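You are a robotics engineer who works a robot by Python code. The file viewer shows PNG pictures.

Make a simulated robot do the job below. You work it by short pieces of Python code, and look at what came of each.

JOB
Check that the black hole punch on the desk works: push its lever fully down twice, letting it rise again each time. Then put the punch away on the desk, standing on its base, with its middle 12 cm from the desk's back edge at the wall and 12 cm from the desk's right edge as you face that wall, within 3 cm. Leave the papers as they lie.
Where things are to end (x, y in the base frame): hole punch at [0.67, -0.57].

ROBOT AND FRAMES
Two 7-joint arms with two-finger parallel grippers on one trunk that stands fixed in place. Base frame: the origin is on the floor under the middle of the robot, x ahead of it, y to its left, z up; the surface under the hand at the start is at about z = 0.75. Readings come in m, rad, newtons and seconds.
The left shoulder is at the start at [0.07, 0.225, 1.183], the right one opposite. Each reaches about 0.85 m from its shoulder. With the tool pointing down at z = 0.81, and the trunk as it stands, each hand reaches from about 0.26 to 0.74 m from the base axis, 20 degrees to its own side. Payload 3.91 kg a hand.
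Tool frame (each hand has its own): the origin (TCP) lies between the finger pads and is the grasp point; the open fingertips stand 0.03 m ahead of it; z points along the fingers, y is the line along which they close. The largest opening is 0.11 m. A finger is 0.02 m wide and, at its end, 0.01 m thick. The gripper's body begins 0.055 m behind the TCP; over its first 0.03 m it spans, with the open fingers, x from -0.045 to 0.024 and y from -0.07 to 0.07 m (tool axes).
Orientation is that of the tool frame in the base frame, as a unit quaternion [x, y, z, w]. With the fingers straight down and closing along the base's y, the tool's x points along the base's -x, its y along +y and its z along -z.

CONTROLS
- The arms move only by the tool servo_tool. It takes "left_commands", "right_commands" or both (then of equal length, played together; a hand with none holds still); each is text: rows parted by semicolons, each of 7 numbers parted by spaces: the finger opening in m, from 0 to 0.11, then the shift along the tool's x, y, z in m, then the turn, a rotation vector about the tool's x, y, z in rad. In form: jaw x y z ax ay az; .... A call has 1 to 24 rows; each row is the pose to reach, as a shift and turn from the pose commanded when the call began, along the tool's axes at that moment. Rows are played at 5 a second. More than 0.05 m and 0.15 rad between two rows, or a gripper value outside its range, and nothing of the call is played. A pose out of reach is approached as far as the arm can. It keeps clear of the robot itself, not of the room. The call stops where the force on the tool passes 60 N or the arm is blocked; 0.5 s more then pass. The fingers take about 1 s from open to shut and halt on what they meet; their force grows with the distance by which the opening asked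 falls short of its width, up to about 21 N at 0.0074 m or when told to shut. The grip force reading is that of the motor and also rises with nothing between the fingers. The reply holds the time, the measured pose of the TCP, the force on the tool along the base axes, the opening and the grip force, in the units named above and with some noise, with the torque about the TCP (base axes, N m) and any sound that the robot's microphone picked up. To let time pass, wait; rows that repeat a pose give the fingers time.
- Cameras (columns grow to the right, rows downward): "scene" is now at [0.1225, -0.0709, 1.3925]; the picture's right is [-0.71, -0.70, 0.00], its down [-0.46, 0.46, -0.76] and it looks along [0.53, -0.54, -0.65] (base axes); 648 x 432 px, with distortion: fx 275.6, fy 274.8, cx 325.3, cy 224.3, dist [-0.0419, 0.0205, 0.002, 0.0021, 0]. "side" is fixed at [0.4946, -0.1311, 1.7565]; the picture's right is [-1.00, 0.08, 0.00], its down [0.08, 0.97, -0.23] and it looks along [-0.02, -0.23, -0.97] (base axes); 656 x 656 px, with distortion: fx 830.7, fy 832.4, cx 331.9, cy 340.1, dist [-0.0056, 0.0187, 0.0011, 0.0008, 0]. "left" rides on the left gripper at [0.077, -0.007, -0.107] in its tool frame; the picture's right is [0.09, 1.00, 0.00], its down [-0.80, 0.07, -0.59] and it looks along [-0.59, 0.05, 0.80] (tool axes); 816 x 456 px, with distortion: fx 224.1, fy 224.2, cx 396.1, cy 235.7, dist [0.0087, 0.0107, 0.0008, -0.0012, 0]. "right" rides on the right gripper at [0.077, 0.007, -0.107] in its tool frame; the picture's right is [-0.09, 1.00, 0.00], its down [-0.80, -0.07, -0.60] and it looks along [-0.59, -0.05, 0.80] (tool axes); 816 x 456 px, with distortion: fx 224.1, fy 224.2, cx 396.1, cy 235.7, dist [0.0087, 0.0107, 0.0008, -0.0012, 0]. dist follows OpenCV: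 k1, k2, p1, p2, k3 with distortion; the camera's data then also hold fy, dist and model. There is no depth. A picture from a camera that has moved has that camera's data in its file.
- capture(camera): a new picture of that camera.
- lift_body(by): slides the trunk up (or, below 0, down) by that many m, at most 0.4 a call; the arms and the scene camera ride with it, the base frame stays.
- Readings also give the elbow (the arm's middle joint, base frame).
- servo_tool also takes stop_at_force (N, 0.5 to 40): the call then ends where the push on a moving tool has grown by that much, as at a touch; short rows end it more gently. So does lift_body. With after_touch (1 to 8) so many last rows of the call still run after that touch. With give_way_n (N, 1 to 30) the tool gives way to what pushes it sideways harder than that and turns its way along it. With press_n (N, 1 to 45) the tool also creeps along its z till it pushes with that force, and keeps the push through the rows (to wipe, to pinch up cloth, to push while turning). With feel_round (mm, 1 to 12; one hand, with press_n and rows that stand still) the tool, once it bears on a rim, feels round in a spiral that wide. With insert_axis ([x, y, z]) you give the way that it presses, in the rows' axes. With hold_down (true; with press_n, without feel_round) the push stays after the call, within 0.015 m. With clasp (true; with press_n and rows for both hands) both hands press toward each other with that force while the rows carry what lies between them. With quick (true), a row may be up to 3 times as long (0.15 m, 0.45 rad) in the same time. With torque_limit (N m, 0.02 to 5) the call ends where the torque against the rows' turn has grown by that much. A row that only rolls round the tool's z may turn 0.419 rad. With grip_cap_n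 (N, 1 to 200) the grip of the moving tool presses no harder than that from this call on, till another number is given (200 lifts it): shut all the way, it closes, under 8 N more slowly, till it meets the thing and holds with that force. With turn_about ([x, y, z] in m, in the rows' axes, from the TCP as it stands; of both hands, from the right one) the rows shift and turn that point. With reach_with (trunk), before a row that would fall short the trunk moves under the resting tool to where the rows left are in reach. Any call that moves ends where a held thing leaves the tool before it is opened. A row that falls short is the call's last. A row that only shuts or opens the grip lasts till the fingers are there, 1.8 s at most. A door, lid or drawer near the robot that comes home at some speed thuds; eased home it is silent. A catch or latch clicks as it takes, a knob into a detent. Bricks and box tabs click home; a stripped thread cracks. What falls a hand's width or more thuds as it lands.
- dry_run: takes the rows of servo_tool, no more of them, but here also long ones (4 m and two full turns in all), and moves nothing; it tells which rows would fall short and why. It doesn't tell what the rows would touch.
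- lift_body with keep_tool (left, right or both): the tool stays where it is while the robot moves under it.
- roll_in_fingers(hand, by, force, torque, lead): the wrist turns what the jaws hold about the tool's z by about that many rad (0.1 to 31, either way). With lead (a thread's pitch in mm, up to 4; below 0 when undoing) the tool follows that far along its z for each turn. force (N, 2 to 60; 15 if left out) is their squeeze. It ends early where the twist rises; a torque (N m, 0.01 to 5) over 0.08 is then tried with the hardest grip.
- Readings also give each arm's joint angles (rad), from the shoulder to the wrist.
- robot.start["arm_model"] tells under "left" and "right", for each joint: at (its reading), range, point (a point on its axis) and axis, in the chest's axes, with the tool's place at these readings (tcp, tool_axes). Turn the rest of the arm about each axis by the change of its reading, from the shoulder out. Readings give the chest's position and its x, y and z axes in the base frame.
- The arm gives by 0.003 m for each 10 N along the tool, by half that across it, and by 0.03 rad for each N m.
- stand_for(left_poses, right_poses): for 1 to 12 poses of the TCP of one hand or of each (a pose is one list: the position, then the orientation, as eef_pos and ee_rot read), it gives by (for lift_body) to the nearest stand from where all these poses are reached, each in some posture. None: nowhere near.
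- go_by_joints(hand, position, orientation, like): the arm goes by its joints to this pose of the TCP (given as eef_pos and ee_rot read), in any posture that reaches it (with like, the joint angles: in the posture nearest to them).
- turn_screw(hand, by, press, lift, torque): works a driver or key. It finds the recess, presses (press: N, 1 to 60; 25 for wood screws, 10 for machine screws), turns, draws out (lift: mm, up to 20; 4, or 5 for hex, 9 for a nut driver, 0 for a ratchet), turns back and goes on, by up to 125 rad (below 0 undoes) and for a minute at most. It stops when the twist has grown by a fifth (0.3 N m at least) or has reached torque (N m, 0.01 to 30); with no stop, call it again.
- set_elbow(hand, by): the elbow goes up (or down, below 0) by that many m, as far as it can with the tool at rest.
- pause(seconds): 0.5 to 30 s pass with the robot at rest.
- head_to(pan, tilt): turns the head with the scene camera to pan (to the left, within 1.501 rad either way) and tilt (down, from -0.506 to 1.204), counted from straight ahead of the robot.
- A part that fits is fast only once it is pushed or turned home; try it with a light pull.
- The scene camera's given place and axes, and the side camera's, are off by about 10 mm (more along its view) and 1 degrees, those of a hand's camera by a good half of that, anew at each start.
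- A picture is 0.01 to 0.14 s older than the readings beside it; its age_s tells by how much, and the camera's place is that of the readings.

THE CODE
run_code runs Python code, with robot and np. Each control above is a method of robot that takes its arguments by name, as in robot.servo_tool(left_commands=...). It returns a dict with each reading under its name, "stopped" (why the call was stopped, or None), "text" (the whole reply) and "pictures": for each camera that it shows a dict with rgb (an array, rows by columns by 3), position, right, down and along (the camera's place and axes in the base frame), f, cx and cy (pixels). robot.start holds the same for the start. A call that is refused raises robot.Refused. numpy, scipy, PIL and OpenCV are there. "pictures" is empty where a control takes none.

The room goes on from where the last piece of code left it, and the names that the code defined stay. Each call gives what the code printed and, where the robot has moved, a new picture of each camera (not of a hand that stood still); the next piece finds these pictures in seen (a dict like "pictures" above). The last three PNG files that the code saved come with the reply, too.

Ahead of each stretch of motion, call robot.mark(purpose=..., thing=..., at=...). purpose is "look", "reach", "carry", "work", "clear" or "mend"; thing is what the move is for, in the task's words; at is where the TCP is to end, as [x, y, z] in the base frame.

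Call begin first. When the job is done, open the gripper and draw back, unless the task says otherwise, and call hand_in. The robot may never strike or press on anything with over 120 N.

Request:
begin()

```text
The code runs in /workdir/runs/start0.
time: 0.0
left_eef_pos: [0.3761, -0.0073, 0.9987]
left_ee_rot: [0.0, 1.0, 0.0, -0.001]
left_ft_force: [0.0, 0.6, 0.3]
left_ft_torque: [0.0, -0.02, -0.02]
left_width: 0.11
left_gripper_force: 0.1
left_joint angles: [2.087, 0.237, -1.806, 1.953, -1.278, 0.422, -2.993]
left_elbow: [0.3331, 0.2777, 1.3247]
right_eef_pos: [0.4244, -0.4623, 1.0473]
right_ee_rot: [0.0, 1.0, 0.002, -0.001]
right_ft_force: [-0.6, 0.3, 0.2]
right_ft_torque: [-0.02, 0.0, 0.02]
right_width: 0.11
right_gripper_force: 0.1
right_joint angles: [-0.243, 2.147, 0.195, 1.726, -1.382, 0.534, 1.906]
right_elbow: [0.1292, -0.4753, 1.3408]
trunk travel left (down, up): [-0.678, 0.262]
chest position: [0.0051, -0.0034, 1.1827]
chest axes: [[1.0, 0.0002, -0.0036], [-0.0002, 1.0, 0.0019], [0.0036, -0.0019, 1.0]]
head pan, tilt: [-0.791, 0.71]
at 0 s; pictures: scene, right, left, side
```

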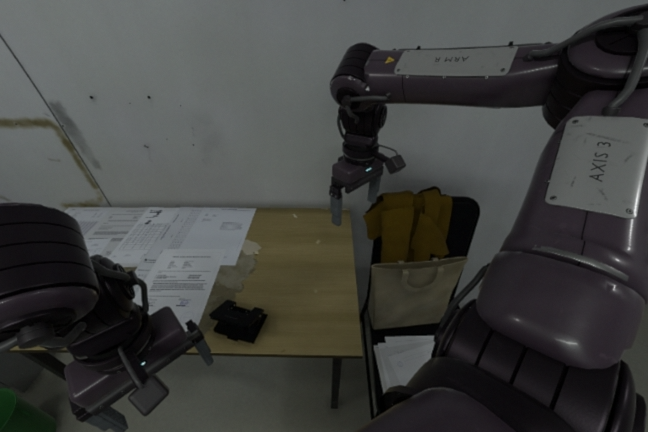

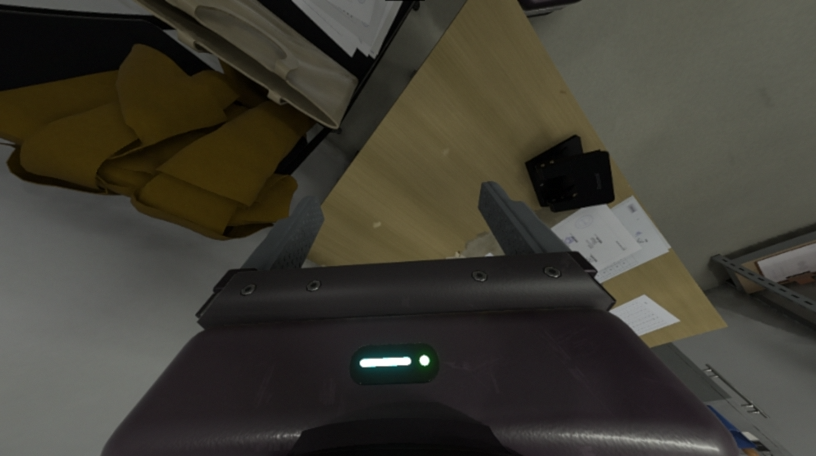

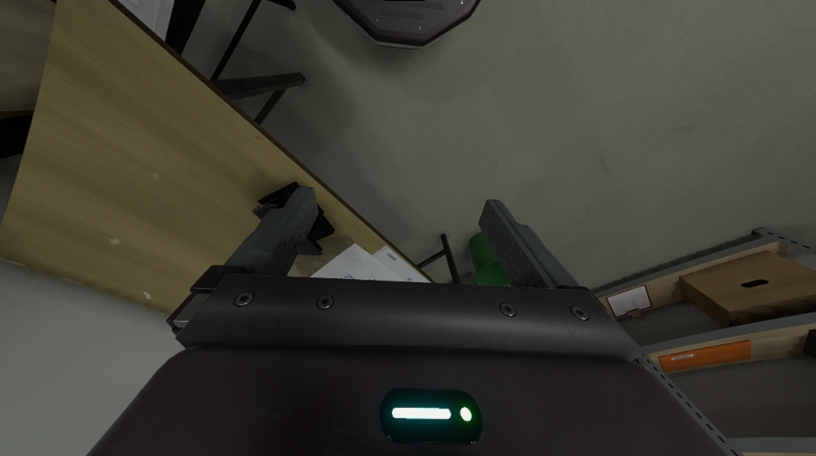

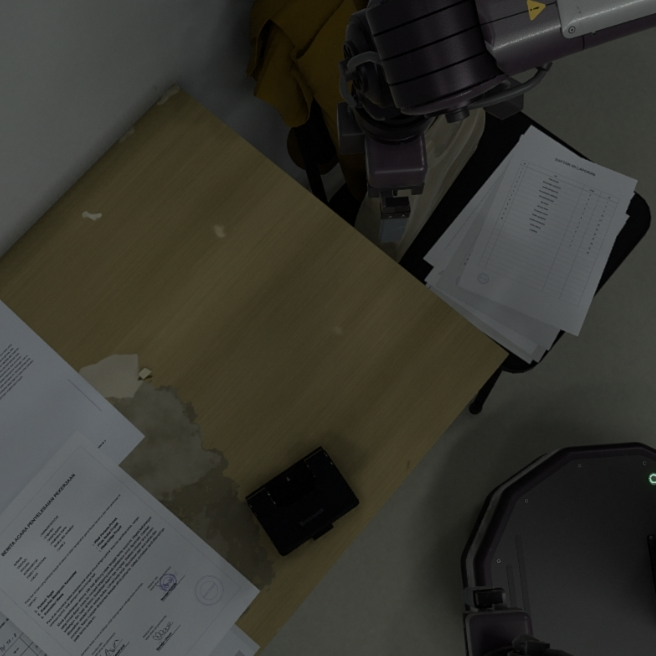

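```python
import cv2
from PIL import Image
S=robot.start
print(S.keys())
P=S['pictures']
for k,v in P.items():
    print(k,{a:(b if a!='rgb' else b.shape) for a,b in v.items()})
def crop(p,box,scale,name,gamma=0.5):
    x0,y0,x1,y1=box
    im=p['rgb'][y0:y1,x0:x1].astype(float)/255
    im=(np.clip(im,0,1)**gamma*255).astype(np.uint8)
    im=cv2.resize(im,None,fx=scale,fy=scale,interpolation=cv2.INTER_CUBIC)
    Image.fromarray(im).save(name)
crop(P['side'],(230,430,380,580),6,'a.png')
crop(P['scene'],(195,285,285,355),10,'b.png')
crop(P['right'],(510,120,630,225),8,'c.png')
print(S['arm_model'])
```

```text
dict_keys(['stopped', 'text', 'time', 'left_eef_pos', 'left_ee_rot', 'left_ft_force', 'left_ft_torque', 'left_width', 'left_gripper_force', 'left_joint angles', 'left_elbow', 'right_eef_pos', 'right_ee_rot', 'right_ft_force', 'right_ft_torque', 'right_width', 'right_gripper_force', 'right_joint angles', 'right_elbow', 'trunk travel left (down, up)', 'chest position', 'chest axes', 'head pan, tilt', 'pictures', 'arm_model'])
scene {'position': array([ 0.1225, -0.0709,  1.3925]), 'right': array([-0.7108, -0.7034,  0.0012]), 'down': array([-0.4611,  0.4647, -0.7559]), 'along': array([ 0.5312, -0.5379, -0.6547]), 'f': 275.6, 'cx': 325.3, 'cy': 224.3, 'fy': 274.8, 'dist': array([-0.0419,  0.0205,  0.002 ,  0.0021,  0.    ]), 'model': 'radial', 'age_s': 0.019, 'rgb': (432, 648, 3)}
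right {'position': array([ 0.3481, -0.4557,  1.1555]), 'right': array([0.089 , 0.9961, 0.0013]), 'down': array([ 0.8012, -0.0723,  0.5942]), 'along': array([ 0.5919, -0.0519, -0.8044]), 'f': 224.1, 'cx': 396.1, 'cy': 235.7, 'fy': 224.2, 'dist': array([ 0.0087,  0.0107,  0.0008, -0.0012,  0.    ]), 'model': 'radial', 'age_s': 0.046, 'rgb': (456, 816, 3)}
left {'position': array([ 0.2975, -0.0151,  1.1061]), 'right': array([-9.03e-02,  9.96e-01,  8.00e-04]), 'down': array([0.8017, 0.0723, 0.5933]), 'along': array([ 0.5908,  0.0542, -0.805 ]), 'f': 224.1, 'cx': 396.1, 'cy': 235.7, 'fy': 224.2, 'dist': array([ 0.0087,  0.0107,  0.0008, -0.0012,  0.    ]), 'model': 'radial', 'age_s': 0.026, 'rgb': (456, 816, 3)}
side {'position': array([ 0.4946, -0.1311,  1.7565]), 'right': array([-0.9969,  0.0783,  0.    ]), 'down': array([ 0.0762,  0.9699, -0.2315]), 'along': array([-0.0181, -0.2308, -0.9728]), 'f': 830.7, 'cx': 331.9, 'cy': 340.1, 'fy': 832.4, 'dist': array([-0.0056,  0.0187,  0.0011,  0.0008,  0.    ]), 'model': 'radial', 'age_s': 0.065, 'rgb': (656, 656, 3)}
{'left': {'at': [2.08794, 0.23667, -1.80642, 1.95233, -1.27845, 0.42289, -2.99307], 'range': [[-1.15192, 2.96706], [-0.40143, 2.56563], [-2.56563, 2.56563], [0.03491, 2.51327], [-1.46608, 1.46608], [-2.00713, 2.00713], [-3.00197, 3.00197]], 'point': [[0.0658, 0.1573, 0.0001], [0.0658, 0.2273, 0.0], [0.1417, 0.2484, 0.0435], [0.325, 0.279, 0.1432], [0.3366, 0.0012, 0.0772], [0.3674, -0.0034, 0.009], [0.3677, -0.0036, -0.046]], 'axis': [[0.0, -1.0, 0.0019], [-0.4975, 0.0017, 0.8675], [-0.8433, -0.2354, -0.4832], [0.4363, 0.2253, -0.8712], [-0.8995, 0.1336, -0.4159], [0.1475, 0.9891, -0.0013], [-0.0059, 0.0021, 1.0]], 'slides': [False, False, False, False, False, False, False], 'tcp': [0.3685, -0.0039, -0.181], 'tool_axes':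 [[-1.0, -0.0005, -0.0059], [-0.0005, 1.0, -0.0021], [0.0059, -0.0021, -1.0]]}, 'right': {'at': [-0.24208, 2.1471, 0.19478, 1.72578, -1.38317, 0.53425, 1.9059], 'range': [[-1.15192, 2.96706], [-0.40143, 2.56563], [-2.56563, 2.56563], [0.03491, 2.51327], [-1.46608, 1.46608], [-2.00713, 2.00713], [-3.00197, 3.00197]], 'point': [[0.0658, -0.1527, 0.0007], [0.0658, -0.2227, 0.0009], [0.0774, -0.2981, 0.0487], [0.1242, -0.4719, 0.1587], [0.4034, -0.4216, 0.1247], [0.4164, -0.4579, 0.0603], [0.4167, -0.458, 0.0053]], 'axis': [[0.0, -1.0, 0.0019], [-0.9717, 0.0005, 0.2362], [0.1287, -0.8375, 0.5311], [0.0063, 0.5362, 0.844], [0.2802, -0.8112, 0.5133], [0.9442, 0.3292, 0.0048], [0.0061, -0.0029, -1.0]], 'slides': [False, False, False, False, False, False, False], 'tcp': [0.4175, -0.4584, -0.1297], 'tool_axes': [[-1.0, -0.0004, -0.0061], [-0.0004, 1.0, -0.0029], [0.0061, -0.0029, -1.0]]}}
at 0 s; pictures: a.png, b.png, c.png
```

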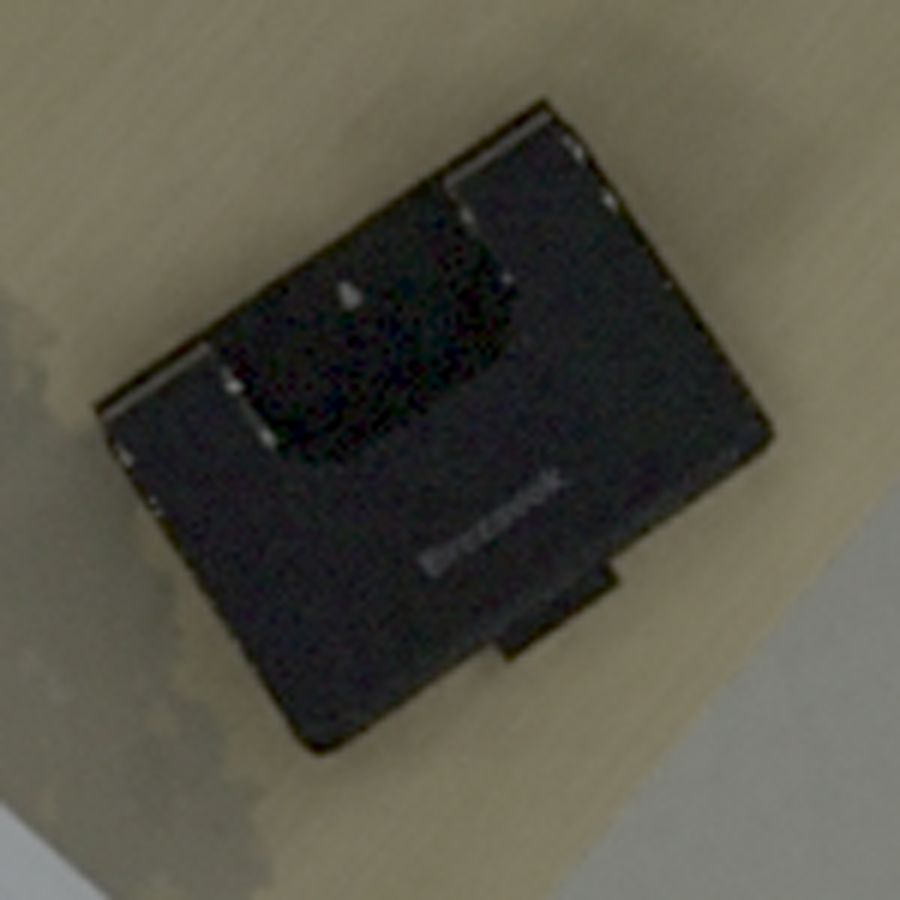

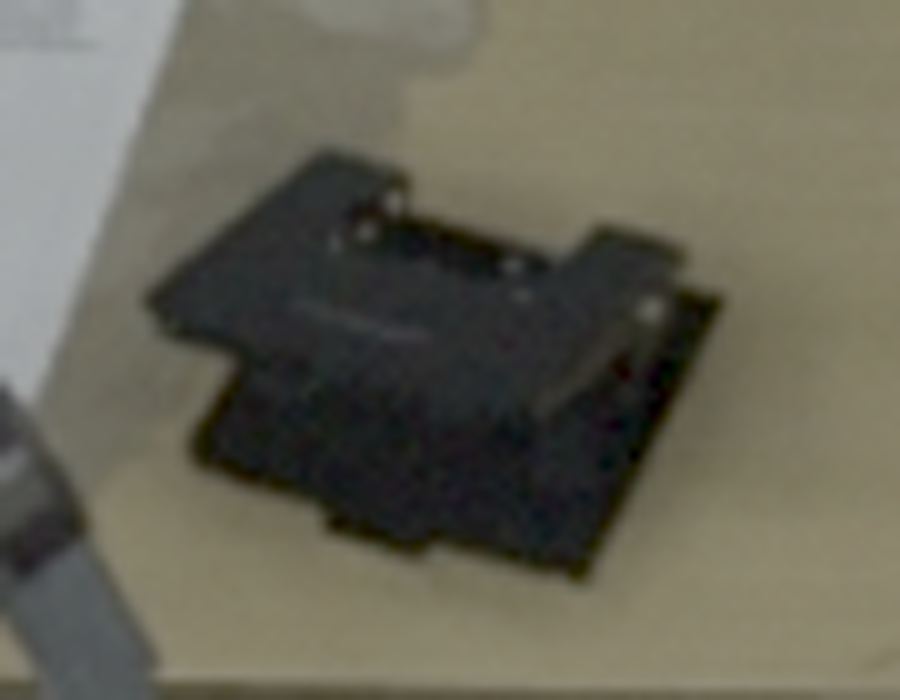

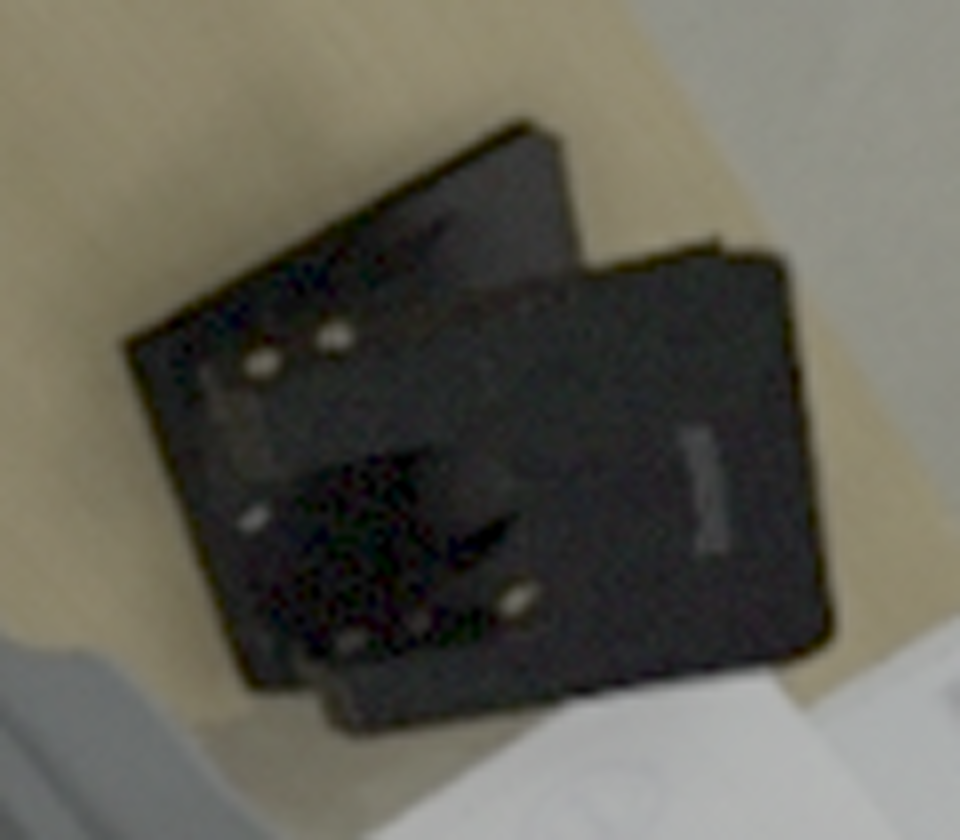

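```python
def avg(cam,n=8):
    ims=[];p=None
    for i in range(n):
        r=robot.capture(camera=cam); p=r['pictures'][cam]; ims.append(p['rgb'].astype(float))
    p=dict(p); p['rgb']=np.mean(ims,0); return p
A={c:avg(c) for c in ['side','scene','right','left']}
def ray(p,uv):
    K=np.array([[p['f'],0,p['cx']],[0,p.get('fy',p['f']),p['cy']],[0,0,1]])
    n=cv2.undistortPoints(np.array([[uv]],float),K,np.array(p['dist'],float))[0,0]
    d=n[0]*np.array(p['right'])+n[1]*np.array(p['down'])+np.array(p['along'])
    return np.array(p['position'],float),d/np.linalg.norm(d)
def onz(p,uv,z):
    o,d=ray(p,uv); return o+d*(z-o[2])/d[2]
def proj(p,X):
    X=np.atleast_2d(X)-np.array(p['position'])
    R=np.array([p['right'],p['down'],p['along']])
    K=np.array([[p['f'],0,p['cx']],[0,p.get('fy',p['f']),p['cy']],[0,0,1]])
    return cv2.projectPoints(X@R.T,np.zeros(3),np.zeros(3),K,np.array(p['dist'],float))[0][:,0]
def tri(obs):
    M=np.zeros((3,3));b=np.zeros(3);rs=[]
    for p,uv in obs:
        o,d=ray(p,uv);Q=np.eye(3)-np.outer(d,d);M+=Q;b+=Q@o;rs.append((o,Q))
    X=np.linalg.solve(M,b)
    return X.round(4),[round(float(np.linalg.norm(Q@(X-o))),4) for o,Q in rs]
crop(A['side'],(230,430,380,580),6,'a.png',0.4)
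crop(A['scene'],(195,285,285,355),10,'b.png',0.4)
crop(A['right'],(510,120,630,225),8,'c.png',0.4)
```

```text
at 0 s; pictures: a.png, b.png, c.png
```

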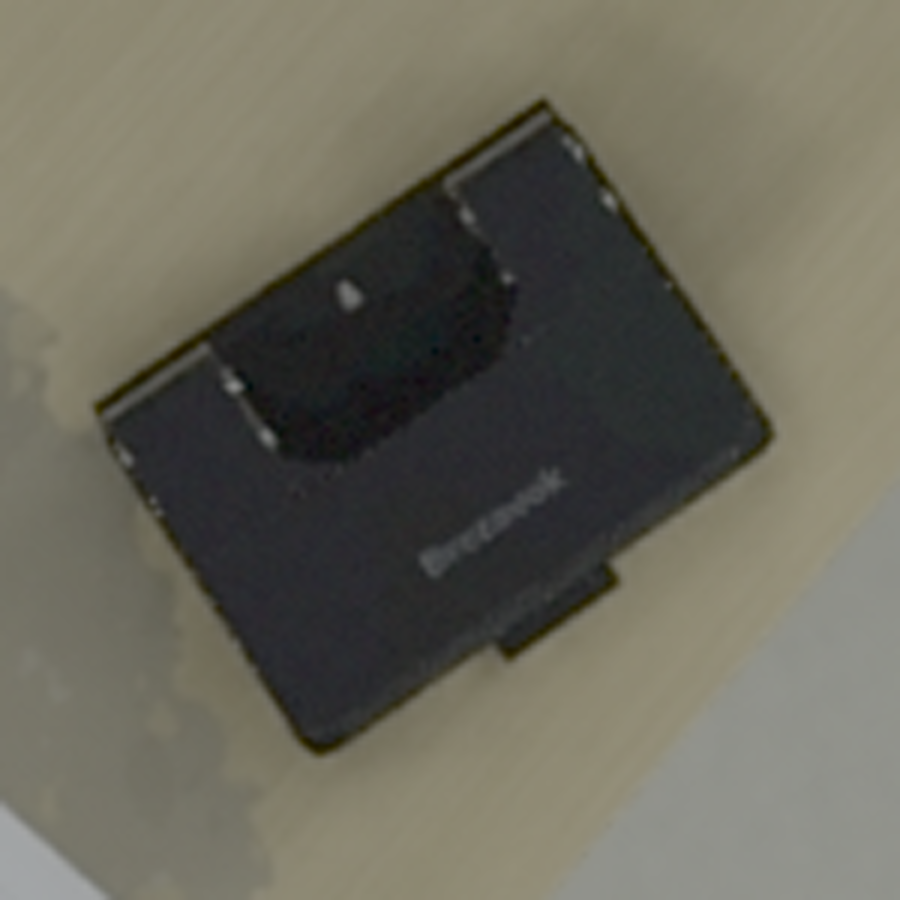

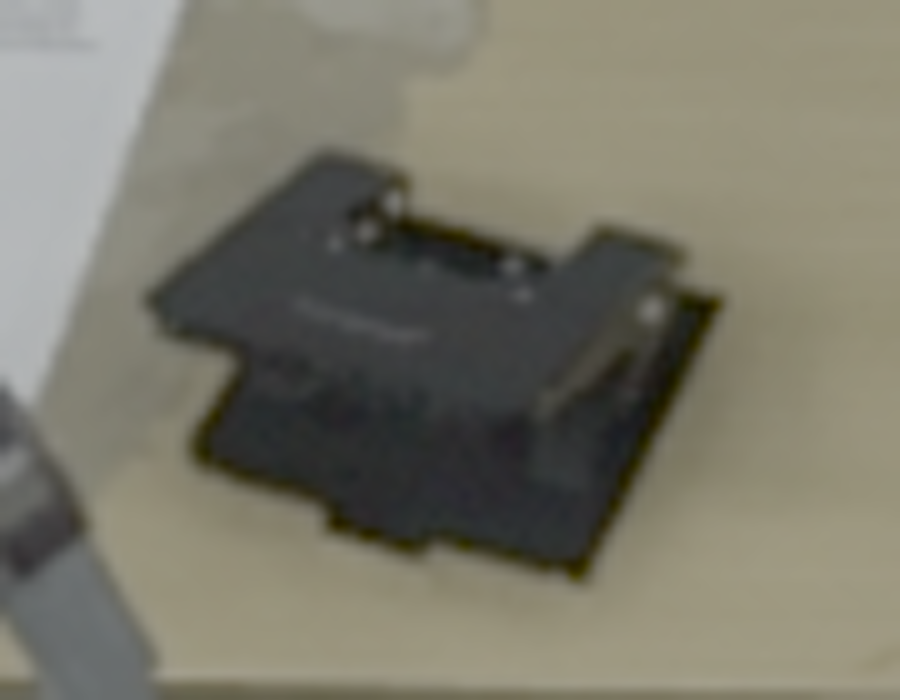

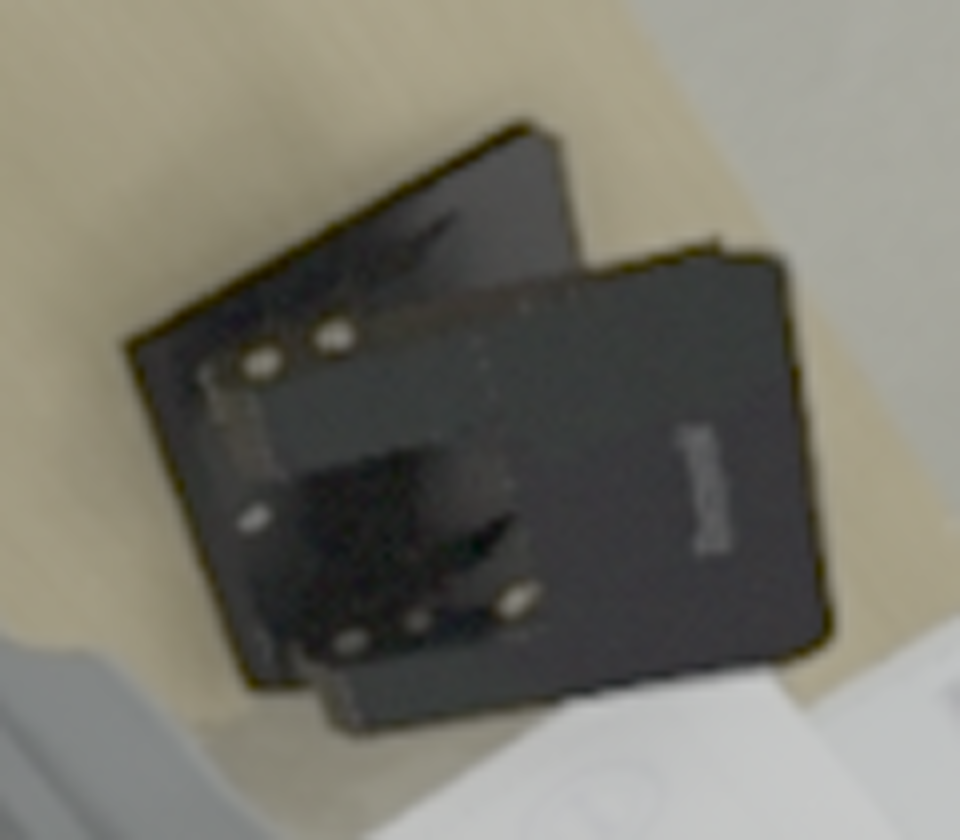

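```python
def sd(u,v): return (A['side'],(230+(u+.5)/6-.5,430+(v+.5)/6-.5))
def sc(u,v): return (A['scene'],(195+(u+.5)/10-.5,285+(v+.5)/10-.5))
def rt(u,v): return (A['right'],(510+(u+.5)/8-.5,120+(v+.5)/8-.5))
pts={
'logo':[sd(492,522),sc(360,322),rt(705,490)],
'base back right':[sd(545,100),sc(722,298),rt(125,345)],
'base back left':[sd(97,408),rt(250,690)],
'base front right':[sc(585,578),rt(530,120)],
'lever front left':[sd(315,755),sc(150,305),rt(830,650)],
'lever front right':[sd(775,435),sc(525,420),rt(782,260)],
'mark':[sd(348,295),sc(513,265),rt(253,518)],
'lever back left':[sd(108,428),sc(325,152),rt(355,735)],
'lever back right':[sd(555,122),sc(685,250),rt(255,395)],
'pivot r':[sd(575,150),rt(262,362)],
'pin r':[sd(610,202),rt(335,337),sc(652,308)],
}
for k,v in pts.items(): print(k,tri(v))
dk={'desk back right':[(A['side'],(178,84)),(A['scene'],(351,209))],
'desk front right':[(A['side'],(508,353)),(A['scene'],(362,355))],
'spot1':[(A['side'],(220,231)),(A['scene'],(318,241)),(A['right'],(377,225)),(A['left'],(114,241))],
'spot2':[(A['side'],(92,216)),(A['scene'],(295,215)),(A['left'],(147,295))],
'spot3':[(A['side'],(338,329)),(A['right'],(445,152)),(A['left'],(155,175))],
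'paper':[(A['side'],(259,591)),(A['right'],(606,204)),(A['left'],(355,243))]}
for k,v in dk.items(): print(k,tri(v),[onz(p,uv,0.75).round(3) for p,uv in v])
crop(A['left'],(230,160,370,280),7,'a.png',0.4)
crop(A['scene'],(100,180,400,380),3,'b.png',0.7)
```

```text
logo (array([ 0.5149, -0.156 ,  0.8207]), [0.0003, 0.0019, 0.0016])
base back right (array([ 0.5002, -0.2378,  0.754 ]), [0.0016, 0.0022, 0.0021])
base back left (array([ 0.5927, -0.1857,  0.7575]), [0.0001, 0.0001])
base front right (array([ 0.4609, -0.1681,  0.7558]), [0.0012, 0.0012])
lever front left (array([ 0.5499, -0.1204,  0.8255]), [0.0031, 0.0036, 0.002])
lever front right (array([ 0.4645, -0.1682,  0.8279]), [0.0024, 0.0031, 0.0051])
mark (array([ 0.5415, -0.2025,  0.7619]), [0.0009, 0.002, 0.0019])
lever back left (array([ 0.5869, -0.1799,  0.7877]), [0.0008, 0.0023, 0.0017])
lever back right (array([ 0.498 , -0.2295,  0.7904]), [0.0016, 0.0036, 0.0035])
pivot r (array([ 0.4952, -0.2259,  0.7875]), [0.0005, 0.0005])
pin r (array([ 0.4893, -0.2145,  0.7886]), [0.0008, 0.002, 0.0016])
desk back right (array([ 0.6582, -0.756 ,  0.7241]), [0.0015, 0.0015]) [array([ 0.655, -0.739,  0.75 ]), array([ 0.637, -0.731,  0.75 ])]
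desk front right (array([ 0.2593, -0.3351,  0.744 ]), [0.0028, 0.0028]) [array([ 0.259, -0.336,  0.75 ]), array([ 0.259, -0.33 ,  0.75 ])]
spot1 (array([ 0.6077, -0.5207,  0.7551]), [0.0019, 0.0082, 0.0027, 0.0056]) [array([ 0.608, -0.525,  0.75 ]), array([ 0.601, -0.521,  0.75 ]), array([ 0.614, -0.521,  0.75 ]), array([ 0.62 , -0.531,  0.75 ])]
spot2 (array([ 0.7727, -0.5584,  0.749 ]), [0.0005, 0.0084, 0.0086]) [array([ 0.772, -0.558,  0.75 ]), array([ 0.761, -0.557,  0.75 ]), array([ 0.784, -0.56 ,  0.75 ])]
spot3 (array([ 0.4686, -0.381 ,  0.7573]), [0.0014, 0.0007, 0.0009]) [array([ 0.467, -0.383,  0.75 ]), array([ 0.472, -0.38 ,  0.75 ]), array([ 0.473, -0.388,  0.75 ])]
paper (array([ 0.5842, -0.0745,  0.7642]), [0.005, 0.0102, 0.0094]) [array([ 0.584, -0.078,  0.75 ]), array([ 0.605, -0.053,  0.75 ]), array([ 0.585, -0.072,  0.75 ])]
at 0 s; pictures: a.png, b.png
```

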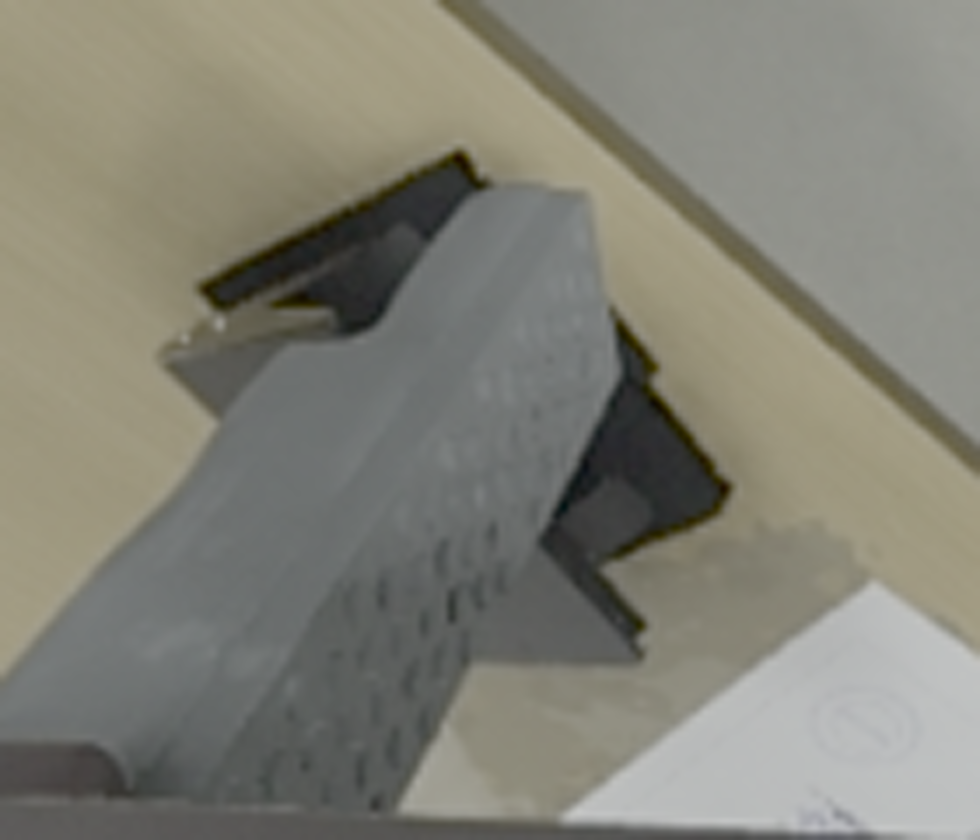

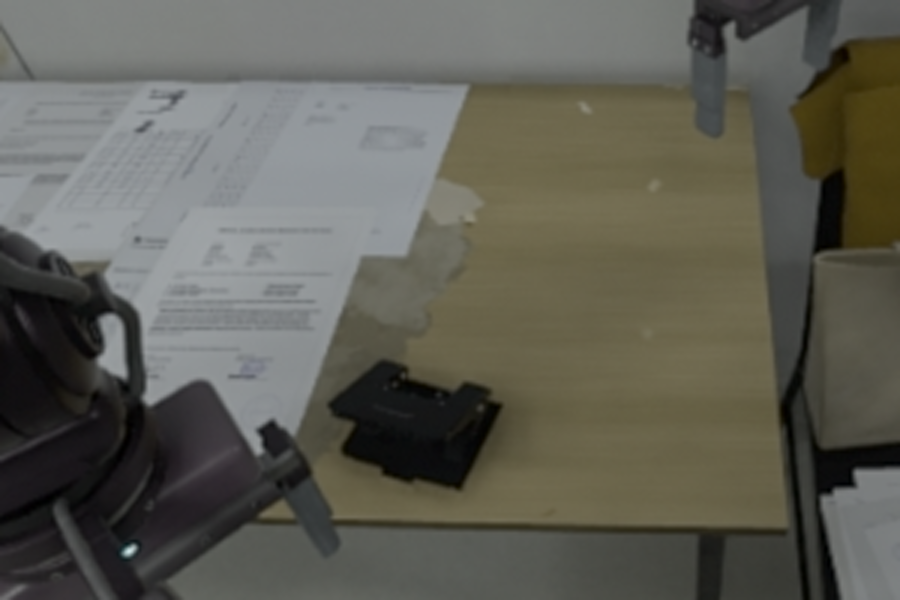

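```python
from scipy.spatial.transform import Rotation as Rot
def Rdown(yaw): return Rot.from_euler('z',yaw)*Rot.from_quat([0,1,0,0])
a=onz(*sd(545,100),0.758); b=onz(*sd(97,408),0.758)
w=(b-a); print(a,b,np.linalg.norm(w)); yaw=np.arctan2(w[1],w[0]); print(np.degrees(yaw))
yaw=np.radians(29.5)
q=list(Rdown(yaw).as_quat()); q2=list(Rdown(np.radians(44.5)).as_quat())
poses=[[0.518,-0.162,0.88]+q,[0.513,-0.153,0.81]+q,[0.526,-0.175,0.783]+q,[0.67,-0.57,0.783]+q,[0.67,-0.57,0.89]+q]
print(robot.stand_for(right_poses=poses)['text'])
print(robot.stand_for(right_poses=poses[:3])['text'])
print(robot.stand_for(right_poses=poses[:3]+[[0.67,-0.57,0.783]+q2,[0.67,-0.57,0.89]+q2])['text'])
cur_p=np.array(S['right_eef_pos']); cur_R=Rot.from_quat(S['right_ee_rot'])
def rows(wps,p0=None,R0=None):
    p0=cur_p if p0 is None else p0; R0=cur_R if R0 is None else R0
    out=[]
    for j,p,R in wps:
        d=R0.inv().apply(np.array(p)-p0); rv=(R0.inv()*R).as_rotvec()
        out.append(' '.join('%.5f'%x for x in [j,*d,*rv]))
    return '; '.join(out)
print(robot.dry_run(right_commands=rows([(0.05,p[:3],Rot.from_quat(p[3:])) for p in poses]))['text'])
```

```text
[ 0.49998522 -0.23892589  0.758     ] [ 0.59255811 -0.18559393  0.758     ] 0.10683650559205957
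29.946579287668403
by: None
by: 0.0
by: None
right hand would fall short: row 1, 2, 3, 4, 5 (row 1: joint 1, 2 at its end (1 is at the shoulder); short by 0.038 m and 0.052 rad; no clear posture reaches the last pose from here; it does with the tool turned by [-0.14, -0.506, 0.0] rad about the base axes; with reach_with the robot looks for a place from which the rows are in reach)
at 0 s; pictures: scene, side
```

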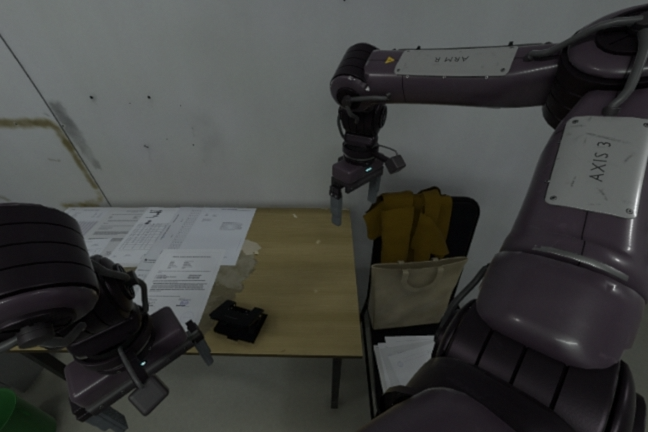

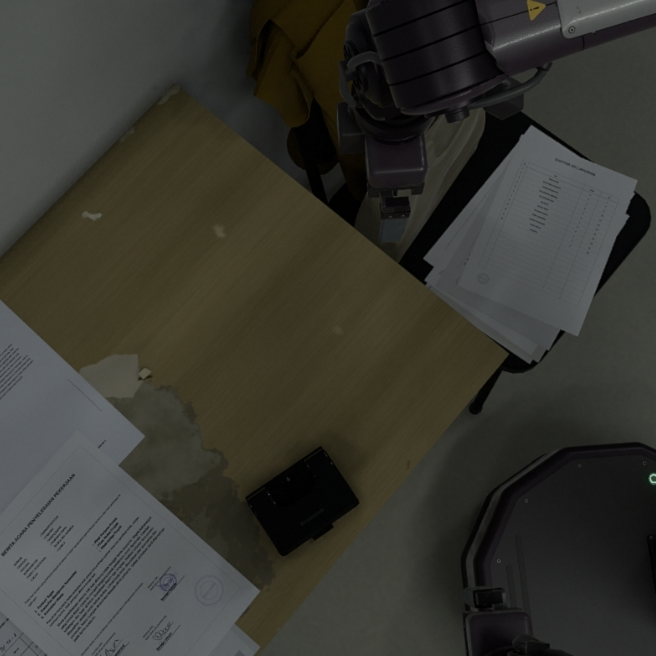

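```python
from scipy.optimize import least_squares
CH=np.array(S['chest position']); CA=np.array(S['chest axes']).T
def fk(q,hand='right',dz=0.0,full=False):
    m=S['arm_model'][hand]
    R=np.eye(3);t=np.zeros(3);pts=[]
    for i in range(7):
        p=np.array(m['point'][i]);ax=np.array(m['axis'][i]);ax=ax/np.linalg.norm(ax)
        pts.append(R@p+t)
        Ri=Rot.from_rotvec(ax*(q[i]-m['at'][i])).as_matrix()
        t=t+R@(p-Ri@p);R=R@Ri
    tcp=R@np.array(m['tcp'])+t; T=R@np.array(m['tool_axes']).T
    o=CH+[0,0,dz]
    if full: return [o+CA@p for p in pts+[tcp]]
    return o+CA@tcp,Rot.from_matrix(CA@T)
q0=np.array(S['right_joint angles']); print(fk(q0)[0],fk(q0)[1].as_quat())
RG=np.array(S['arm_model']['right']['range'])
def ik(p,R,qi,dz=0,hand='right',wreg=0.002,marg=0.05):
    def f(q):
        a,B=fk(q,hand,dz); return np.r_[a-p,0.3*(B*R.inv()).as_rotvec(),wreg*(q-qi)]
    r=least_squares(f,np.clip(qi,RG[:,0]+marg+1e-3,RG[:,1]-marg-1e-3),bounds=(RG[:,0]+marg,RG[:,1]-marg),max_nfev=60)
    return r.x,np.linalg.norm(r.fun[:6])
def Rt(yawdeg,tiltdeg): # fingers lean toward the heading yaw
    return Rot.from_euler('z',yawdeg,degrees=True)*Rot.from_euler('y',-tiltdeg,degrees=True)*Rot.from_quat([0,1,0,0])
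print(Rt(-60,30).as_matrix().T.round(2))
for tilt in [15,20,25,30,35]:
  for yw in [-60,-45,-35]:
    r=robot.stand_for(right_poses=[[0.526,-0.175,0.806]+list(Rt(-60,tilt).as_quat()),[0.668,-0.568,0.806]+list(Rt(yw,tilt).as_quat()),[0.668,-0.568,0.85]+list(Rt(yw,tilt).as_quat())])
    print(tilt,yw,r['text'])
for nm,(u,v),z in [('FL',(303,740),0.825),('FR',(774,428),0.825),('BL',(108,428),0.789),('BR',(557,120),0.789)]:
    print(nm,onz(*sd(u,v),z).round(4))
```

```text
[ 0.42239159 -0.46131883  1.05030431] [-6.87067596e-04  9.99998791e-01 -3.87554818e-04  1.34029496e-03]
[[-0.43  0.75 -0.5 ]
 [ 0.87  0.5   0.  ]
 [ 0.25 -0.43 -0.87]]
15 -60 by: None
15 -45 by: None
15 -35 by: None
20 -60 by: None
20 -45 by: None
20 -35 by: None
25 -60 by: None
25 -45 by: None
25 -35 by: None
30 -60 by: None
30 -45 by: None
30 -35 by: None
35 -60 by: None
35 -45 by: 0.0
35 -35 by: 0.0
FL [ 0.552  -0.1201  0.825 ]
FR [ 0.4622 -0.1686  0.825 ]
BL [ 0.5876 -0.18    0.789 ]
BR [ 0.4978 -0.2316  0.789 ]
at 0 s; pictures: scene, side
```

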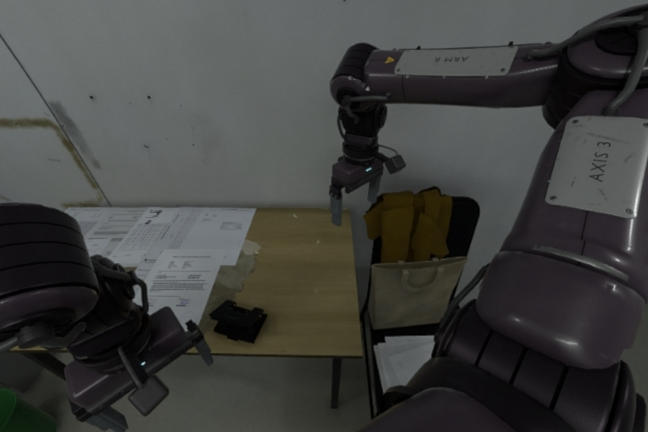

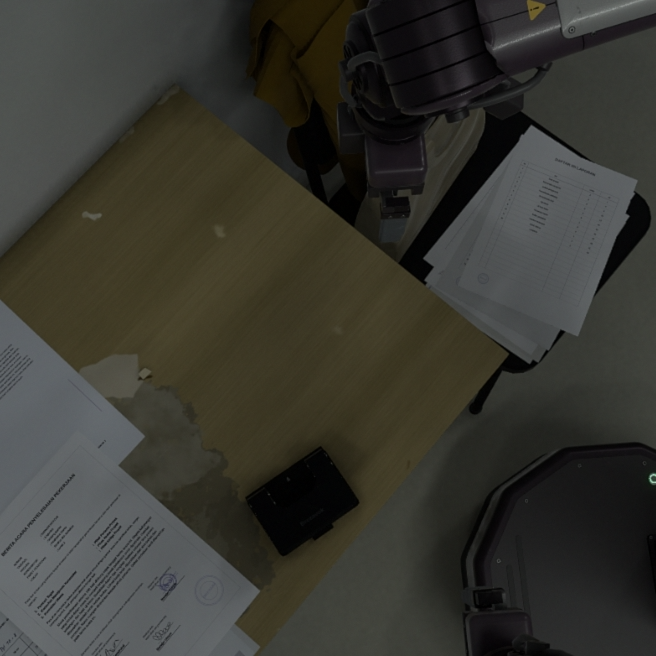

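```python
rng=np.random.default_rng(0)
def sols(p,R,dz=0,n=14):
    out=[]
    for i in range(n):
        qi=RG[:,0]+rng.random(7)*(RG[:,1]-RG[:,0]) if i else q0
        q,e=ik(np.array(p),R,qi,dz)
        if e<0.001: out.append(q)
    return out
print('left',np.round(fk(np.array(S['left_joint angles']),'left',full=True),3))
for nm,p,R,dz in [('press0',[0.518,-0.162,0.84],Rt(-60,0),0),('press y30',[0.518,-0.162,0.84],Rt(30,0),0),('grasp',[0.526,-0.175,0.806],Rt(-60,35),0),('place',[0.668,-0.568,0.806],Rt(-45,35),0),('place25',[0.668,-0.568,0.806],Rt(-45,25),-0.1)]:
    print(nm)
    for q in sorted(sols(p,R,dz),key=lambda q:q[0]):
        F=fk(q,dz=dz,full=True); print('  ',q.round(2),'elbow',F[3].round(3),'wr',F[4].round(3))
```

```text
left [[ 0.071  0.154  1.183]
 [ 0.071  0.224  1.183]
 [ 0.147  0.245  1.226]
 [ 0.331  0.275  1.325]
 [ 0.342 -0.002  1.258]
 [ 0.372 -0.007  1.19 ]
 [ 0.372 -0.007  1.135]
 [ 0.373 -0.007  1.   ]]
press0
   [ 1.45  0.58 -1.65  1.46 -1.42 -0.08 -2.78] elbow [ 0.331 -0.373  1.15 ] wr [ 0.523 -0.166  1.105]
   [ 1.5   0.57 -1.73  1.47 -1.37 -0.04 -2.76] elbow [ 0.333 -0.372  1.162] wr [ 0.52  -0.164  1.105]
press y30
   [ 1.45  0.58 -1.65  1.46 -1.42 -0.08  1.93] elbow [ 0.331 -0.373  1.15 ] wr [ 0.523 -0.166  1.105]
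   [ 1.99  0.32 -2.52  1.6  -0.76  0.37  2.3 ] elbow [ 0.341 -0.309  1.286] wr [ 0.492 -0.153  1.1  ]
grasp
   [ 0.41  0.28 -0.58  1.6  -0.66 -1.85  2.17] elbow [ 0.202 -0.297  0.922] wr [ 0.442 -0.15   0.968]
   [ 0.41  0.3  -0.62  1.62 -0.54 -1.84  2.09] elbow [ 0.202 -0.305  0.924] wr [ 0.437 -0.147  0.966]
   [ 0.43  0.34 -0.68  1.63 -0.38 -1.83  1.98] elbow [ 0.204 -0.313  0.927] wr [ 0.431 -0.144  0.963]
   [ 0.46  0.39 -0.8   1.65 -0.08 -1.82  1.78] elbow [ 0.209 -0.326  0.935] wr [ 0.421 -0.136  0.955]
   [ 0.59  0.44 -1.08  1.61  0.59 -1.84  1.33] elbow [ 0.234 -0.338  0.956] wr [ 0.409 -0.114  0.935]
   [ 0.59  0.44 -1.09  1.61  0.6  -1.84  1.33] elbow [ 0.234 -0.338  0.957] wr [ 0.409 -0.113  0.935]
   [ 1.81 -0.01 -2.52  1.51 -1.15 -0.05 -2.18] elbow [ 0.366 -0.21   1.239] wr [ 0.454 -0.043  1.024]
place
   [ 0.78  0.67 -0.35  0.73 -0.49 -0.88  1.22] elbow [ 0.254 -0.406  1.026] wr [ 0.522 -0.499  0.99 ]
   [ 1.11  0.77 -1.16  0.62 -0.75 -0.51  1.88] elbow [ 0.278 -0.423  1.088] wr [ 0.546 -0.495  1.022]
   [ 1.2   0.77 -1.41  0.61 -0.76 -0.39  2.04] elbow [ 0.285 -0.421  1.103] wr [ 0.552 -0.488  1.026]
   [ 1.28  0.76 -1.63  0.61 -0.76 -0.28  2.18] elbow [ 0.292 -0.419  1.116] wr [ 0.557 -0.481  1.028]
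   [ 1.38  0.12  1.92  0.69  0.6   0.06 -1.71] elbow [ 0.36  -0.281  1.12 ] wr [ 0.557 -0.463  1.023]
   [ 1.51  0.68 -2.35  0.68 -0.62  0.03  2.67] elbow [ 0.313 -0.403  1.153] wr [ 0.56  -0.458  1.022]
   [ 1.52  0.67 -2.39  0.69 -0.61  0.05  2.7 ] elbow [ 0.314 -0.401  1.155] wr [ 0.56  -0.458  1.021]
place25
   [ 0.87  0.49  0.15  0.83 -0.19 -1.36  0.54] elbow [ 0.285 -0.369  0.927] wr [ 0.539 -0.493  0.966]
   [ 0.88  0.42  0.19  0.83  0.19 -1.36  0.17] elbow [ 0.293 -0.351  0.924] wr [ 0.551 -0.469  0.962]
   [ 1.    0.33  0.27  0.7   0.69 -1.24 -0.35] elbow [ 0.319 -0.327  0.946] wr [ 0.579 -0.444  0.972]
   [ 1.02  0.32  0.29  0.68  0.74 -1.22 -0.41] elbow [ 0.322 -0.325  0.951] wr [ 0.582 -0.442  0.974]
   [ 1.21  0.26  0.58  0.48  1.01 -0.91 -0.8 ] elbow [ 0.345 -0.313  0.997] wr [ 0.601 -0.441  1.003]
   [ 1.36  0.7  -0.97  0.38 -1.09 -0.62  1.72] elbow [ 0.308 -0.407  1.043] wr [ 0.567 -0.527  1.037]
   [ 1.52  0.65 -1.66  0.35 -1.11 -0.11  2.06] elbow [ 0.321 -0.393  1.068] wr [ 0.586 -0.496  1.047]
at 0 s; pictures: none, as the robot has not moved
```

```python
from scipy.spatial.transform import Slerp
O=np.array([0.5463,-0.2122,0.75]); fdir=np.array([-0.5,0.866,0]); wdir=np.array([0.866,0.5,0]); up=np.array([0,0,1.])
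RP=Rt(-60,35)
def pf(s,h,w=0): return O+s*fdir+h*up+w*wdir
hover=pf(0.085,0.15); print(hover)
Lp=np.array(S['left_eef_pos']); LR=Rot.from_quat(S['left_ee_rot'])
def line(p0,R0,p1,R1,n,j0,j1):
    sl=Slerp([0,1],Rot.concatenate([R0,R1]))
    return [(j0+(j1-j0)*t,p0+(p1-p0)*t,sl(t)) for t in np.linspace(0,1,n+1)[1:]]
wp=line(cur_p,cur_R,hover,RP,12,0.11,0.0)+[(0,pf(0.085,0.065),RP),(0.11,pf(0.08,0.11),RP),(0.11,pf(0.0466,0.0566),RP),(0.1,pf(0.0466,0.10),RP),(0.1,np.array([0.665,-0.565,0.85]),Rt(-45,35)),(0.1,np.array([0.665,-0.565,0.805]),Rt(-45,35))]
print(robot.dry_run(right_commands=rows(wp))['text'])
lw=line(Lp,LR,Lp+[-0.02,0.13,0.0],LR,8,0.11,0.11); lw+= [lw[-1]]*(len(wp)-8)
print(robot.dry_run(right_commands=rows(wp),left_commands=rows(lw,Lp,LR))['text'])
qh,e=ik(hover,RP,np.array([0.46,0.39,-0.8,1.65,-0.3,-1.82,1.9])); print(qh.round(2),e)
for t in np.linspace(0,1,9):
    q=q0+(qh-q0)*t; p,R=fk(q); print(p.round(3),R.as_matrix()[:,2].round(2),fk(q,full=True)[3].round(3))
for q in sorted(sols(hover,RP,0,25),key=lambda q:q[0]):
    F=fk(q,full=True); print('  ',q.round(2),'elbow',F[3].round(3),'wr',F[4].round(3))
```

```text
[ 0.5038  -0.13859  0.9    ]
right hand would fall short: row 6, 7, 8, 9, 10, 11, 12, 13, 14, 15, 16, 17, 18 (row 6: joint 5, 7 at its end (1 is at the shoulder); short by 0.01 m and 0.035 rad; another posture of the arm reaches the last pose; with reach_with the robot looks for a place from which the rows are in reach)
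right hand would fall short: row 6, 7, 8, 9, 10, 11, 12, 13, 14, 15, 16, 17, 18 (row 6: joint 5, 7 at its end (1 is at the shoulder); short by 0.01 m and 0.035 rad; another posture of the arm reaches the last pose; with reach_with the robot looks for a place from which the rows are in reach)
[ 0.5   0.38 -0.8   1.83 -0.   -1.96  1.68] 0.0333616233882083
[ 0.422 -0.461  1.05 ] [ 0. -0. -1.] [ 0.13  -0.476  1.34 ]
[ 0.452 -0.503  0.997] [ 0.22 -0.05 -0.97] [ 0.106 -0.507  1.284]
[ 0.485 -0.518  0.946] [ 0.42 -0.11 -0.9 ] [ 0.093 -0.524  1.221]
[ 0.518 -0.507  0.902] [ 0.56 -0.19 -0.81] [ 0.092 -0.525  1.154]
[ 0.546 -0.472  0.869] [ 0.63 -0.29 -0.72] [ 0.102 -0.51   1.089]
[ 0.564 -0.415  0.85 ] [ 0.63 -0.38 -0.68] [ 0.124 -0.481  1.032]
[ 0.567 -0.338  0.844] [ 0.57 -0.45 -0.68] [ 0.153 -0.438  0.986]
[ 0.552 -0.245  0.854] [ 0.48 -0.47 -0.74] [ 0.187 -0.384  0.955]
[ 0.515 -0.146  0.882] [ 0.35 -0.45 -0.82] [ 0.22  -0.323  0.941]
   [ 2.12 -0.11 -2.48  1.72 -1.15  0.18 -2.06] elbow [ 0.332 -0.181  1.325] wr [ 0.415 -0.009  1.112]
   [ 2.15 -0.14 -2.52  1.73 -1.09  0.21 -2.04] elbow [ 0.327 -0.172  1.331] wr [ 0.413 -0.01   1.112]
at 0 s; pictures: scene, side
```

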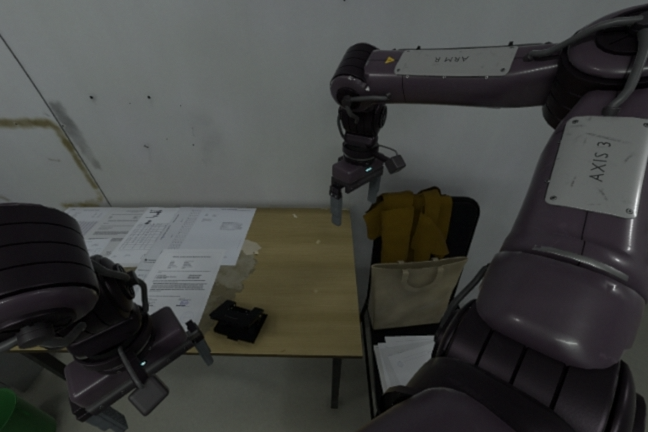

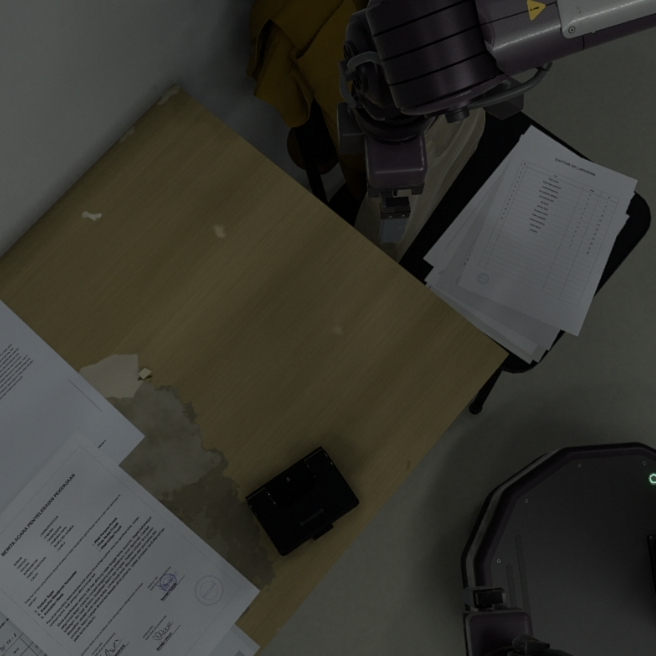

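```python
qL=np.array(S['left_joint angles'])
for yw in [30,0,-30,-60]:
    R=Rt(yw,0)
    lw=line(Lp,LR,pf(0.056,0.125),R,10,0.11,0.0)+[(0,pf(0.056,0.10),R),(0,pf(0.066,0.06),R)]
    print(yw,robot.dry_run(left_commands=rows(lw,Lp,LR))['text'], ik(pf(0.066,0.07),R,qL,hand='left'))
qe=np.array([0.46,0.39,-0.8,1.65,-0.3,-1.82,1.9])
for tilt in [35,40,45,50]:
    for s,h in [(0.0466,0.0566),(0.05,0.10),(0.05,0.125),(0.08,0.125),(0.03,0.14)]:
        q,e=ik(pf(s,h),Rt(-60,tilt),qe,marg=0.02); print(tilt,s,h,q.round(2),round(e,4))
    q,e=ik(np.array([0.666,-0.566,0.806]),Rt(-45,tilt),qe,marg=0.02); print('   place',q.round(2),round(e,4),np.round(fk(q,full=True)[3:6],3).tolist())
```

```text
30 left hand would fall short: row 9, 10, 11, 12 (row 9: the arm would meet the robot's body; short by 0.02 m and 0.035 rad; no clear posture reaches the last pose from here; it does with the tool turned by [-0.227, -0.14, 0.0] rad about the base axes; with reach_with the robot looks for a place from which the rows are in reach) (array([ 1.54584483, -0.35143   , -1.99182934,  0.81961369, -1.19329149,
        0.25027276, -2.95197   ]), np.float64(0.023427756771572574))
0 left hand would fall short: row 8, 9, 10, 11, 12 (row 8: the arm would meet the robot's body; short by 0.023 m and 0.0 rad; no clear posture reaches the last pose from here; it does with the tool turned by [-0.262, 0.0, 0.0] rad about the base axes; with reach_with the robot looks for a place from which the rows are in reach) (array([ 1.85070904, -0.35143   , -2.40682289,  1.17382207, -0.63495141,
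        0.53331926, -2.95197   ]), np.float64(0.046911174591286076))
-30 left hand would fall short: row 5, 6, 7, 8, 9, 10, 11, 12 (row 5: the arm would meet the robot's body; short by 0.008 m and 0.017 rad; no clear posture reaches the last pose from here; it does with the tool turned by [-0.122, -0.227, 0.0] rad about the base axes; with reach_with the robot looks for a place from which the rows are in reach) (array([ 2.10646915, -0.35143   , -2.51563   ,  1.46202661, -0.26225955,
        0.51257613, -2.95197   ]), np.float64(0.12031541262533499))
-60 left hand would fall short: row 4, 5, 6, 7, 8, 9, 10, 11, 12 (row 4: the arm would meet the robot's body; short by 0.019 m and 0.07 rad; no clear posture reaches the last pose from here; it does with the tool turned by [-0.07, -0.244, 0.0] rad about the base axes; with reach_with the robot looks for a place from which the rows are in reach) (array([ 2.33491939, -0.35143   , -2.51563   ,  1.61287621, -0.0052803 ,
        0.59289603, -2.95197   ]), np.float64(0.23258477189628607))
35 0.0466 0.0566 [ 0.43  0.36 -0.73  1.65 -0.26 -1.83  1.91] 0.0
35 0.05 0.1 [ 0.44  0.33 -0.67  1.73 -0.26 -1.93  1.84] 0.0
35 0.05 0.125 [ 0.47  0.33 -0.68  1.77 -0.18 -1.99  1.75] 0.0001
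35 0.08 0.125 [ 0.51  0.36 -0.82  1.79 -0.   -1.99  1.71] 0.0102
35 0.03 0.14 [ 0.5   0.37 -0.66  1.78 -0.1  -1.99  1.64] 0.0002
   place [ 0.8   0.7  -0.43  0.73 -0.55 -0.85  1.33] 0.0001 [[0.253, -0.412, 1.032], [0.522, -0.5, 0.995], [0.589, -0.489, 0.962]]
40 0.0466 0.0566 [ 0.49  0.39 -0.85  1.63 -0.26 -1.85  1.99] 0.0
40 0.05 0.1 [ 0.49  0.37 -0.78  1.72 -0.27 -1.95  1.92] 0.0
40 0.05 0.125 [ 0.56  0.42 -0.87  1.77 -0.03 -1.99  1.74] 0.0014
40 0.08 0.125 [ 0.57  0.4  -0.93  1.78 -0.   -1.99  1.78] 0.0134
40 0.03 0.14 [ 0.56  0.43 -0.81  1.78 -0.03 -1.99  1.68] 0.0011
   place [ 0.75  0.74 -0.53  0.83 -0.48 -0.81  1.41] 0.0 [[0.239, -0.422, 1.029], [0.513, -0.489, 0.985], [0.58, -0.48, 0.952]]
45 0.0466 0.0566 [ 0.55  0.42 -0.96  1.61 -0.27 -1.87  2.07] 0.0
45 0.05 0.1 [ 0.55  0.4  -0.88  1.7  -0.29 -1.96  2.01] 0.0
45 0.05 0.125 [ 0.63  0.46 -0.99  1.75 -0.01 -1.99  1.8 ] 0.0048
45 0.08 0.125 [ 0.63  0.43 -1.04  1.76 -0.   -1.99  1.84] 0.0178
45 0.03 0.14 [ 0.63  0.48 -0.93  1.77 -0.01 -1.99  1.74] 0.0034
   place [ 0.72  0.79 -0.63  0.91 -0.38 -0.79  1.47] 0.0 [[0.228, -0.431, 1.028], [0.504, -0.479, 0.974], [0.571, -0.471, 0.94]]
50 0.0466 0.0566 [ 0.62  0.43 -1.07  1.59 -0.29 -1.89  2.15] 0.0
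50 0.05 0.1 [ 0.61  0.42 -0.98  1.68 -0.31 -1.99  2.09] 0.0
50 0.05 0.125 [ 0.7   0.49 -1.11  1.74 -0.   -1.99  1.86] 0.0095
50 0.08 0.125 [ 0.7   0.46 -1.15  1.74 -0.   -1.99  1.9 ] 0.0233
50 0.03 0.14 [ 0.7   0.51 -1.05  1.76 -0.01 -1.99  1.81] 0.0071
   place [ 0.7   0.83 -0.73  0.96 -0.27 -0.77  1.51] 0.0 [[0.22, -0.438, 1.03], [0.495, -0.469, 0.96], [0.563, -0.463, 0.928]]
at 0 s; pictures: scene, side
```

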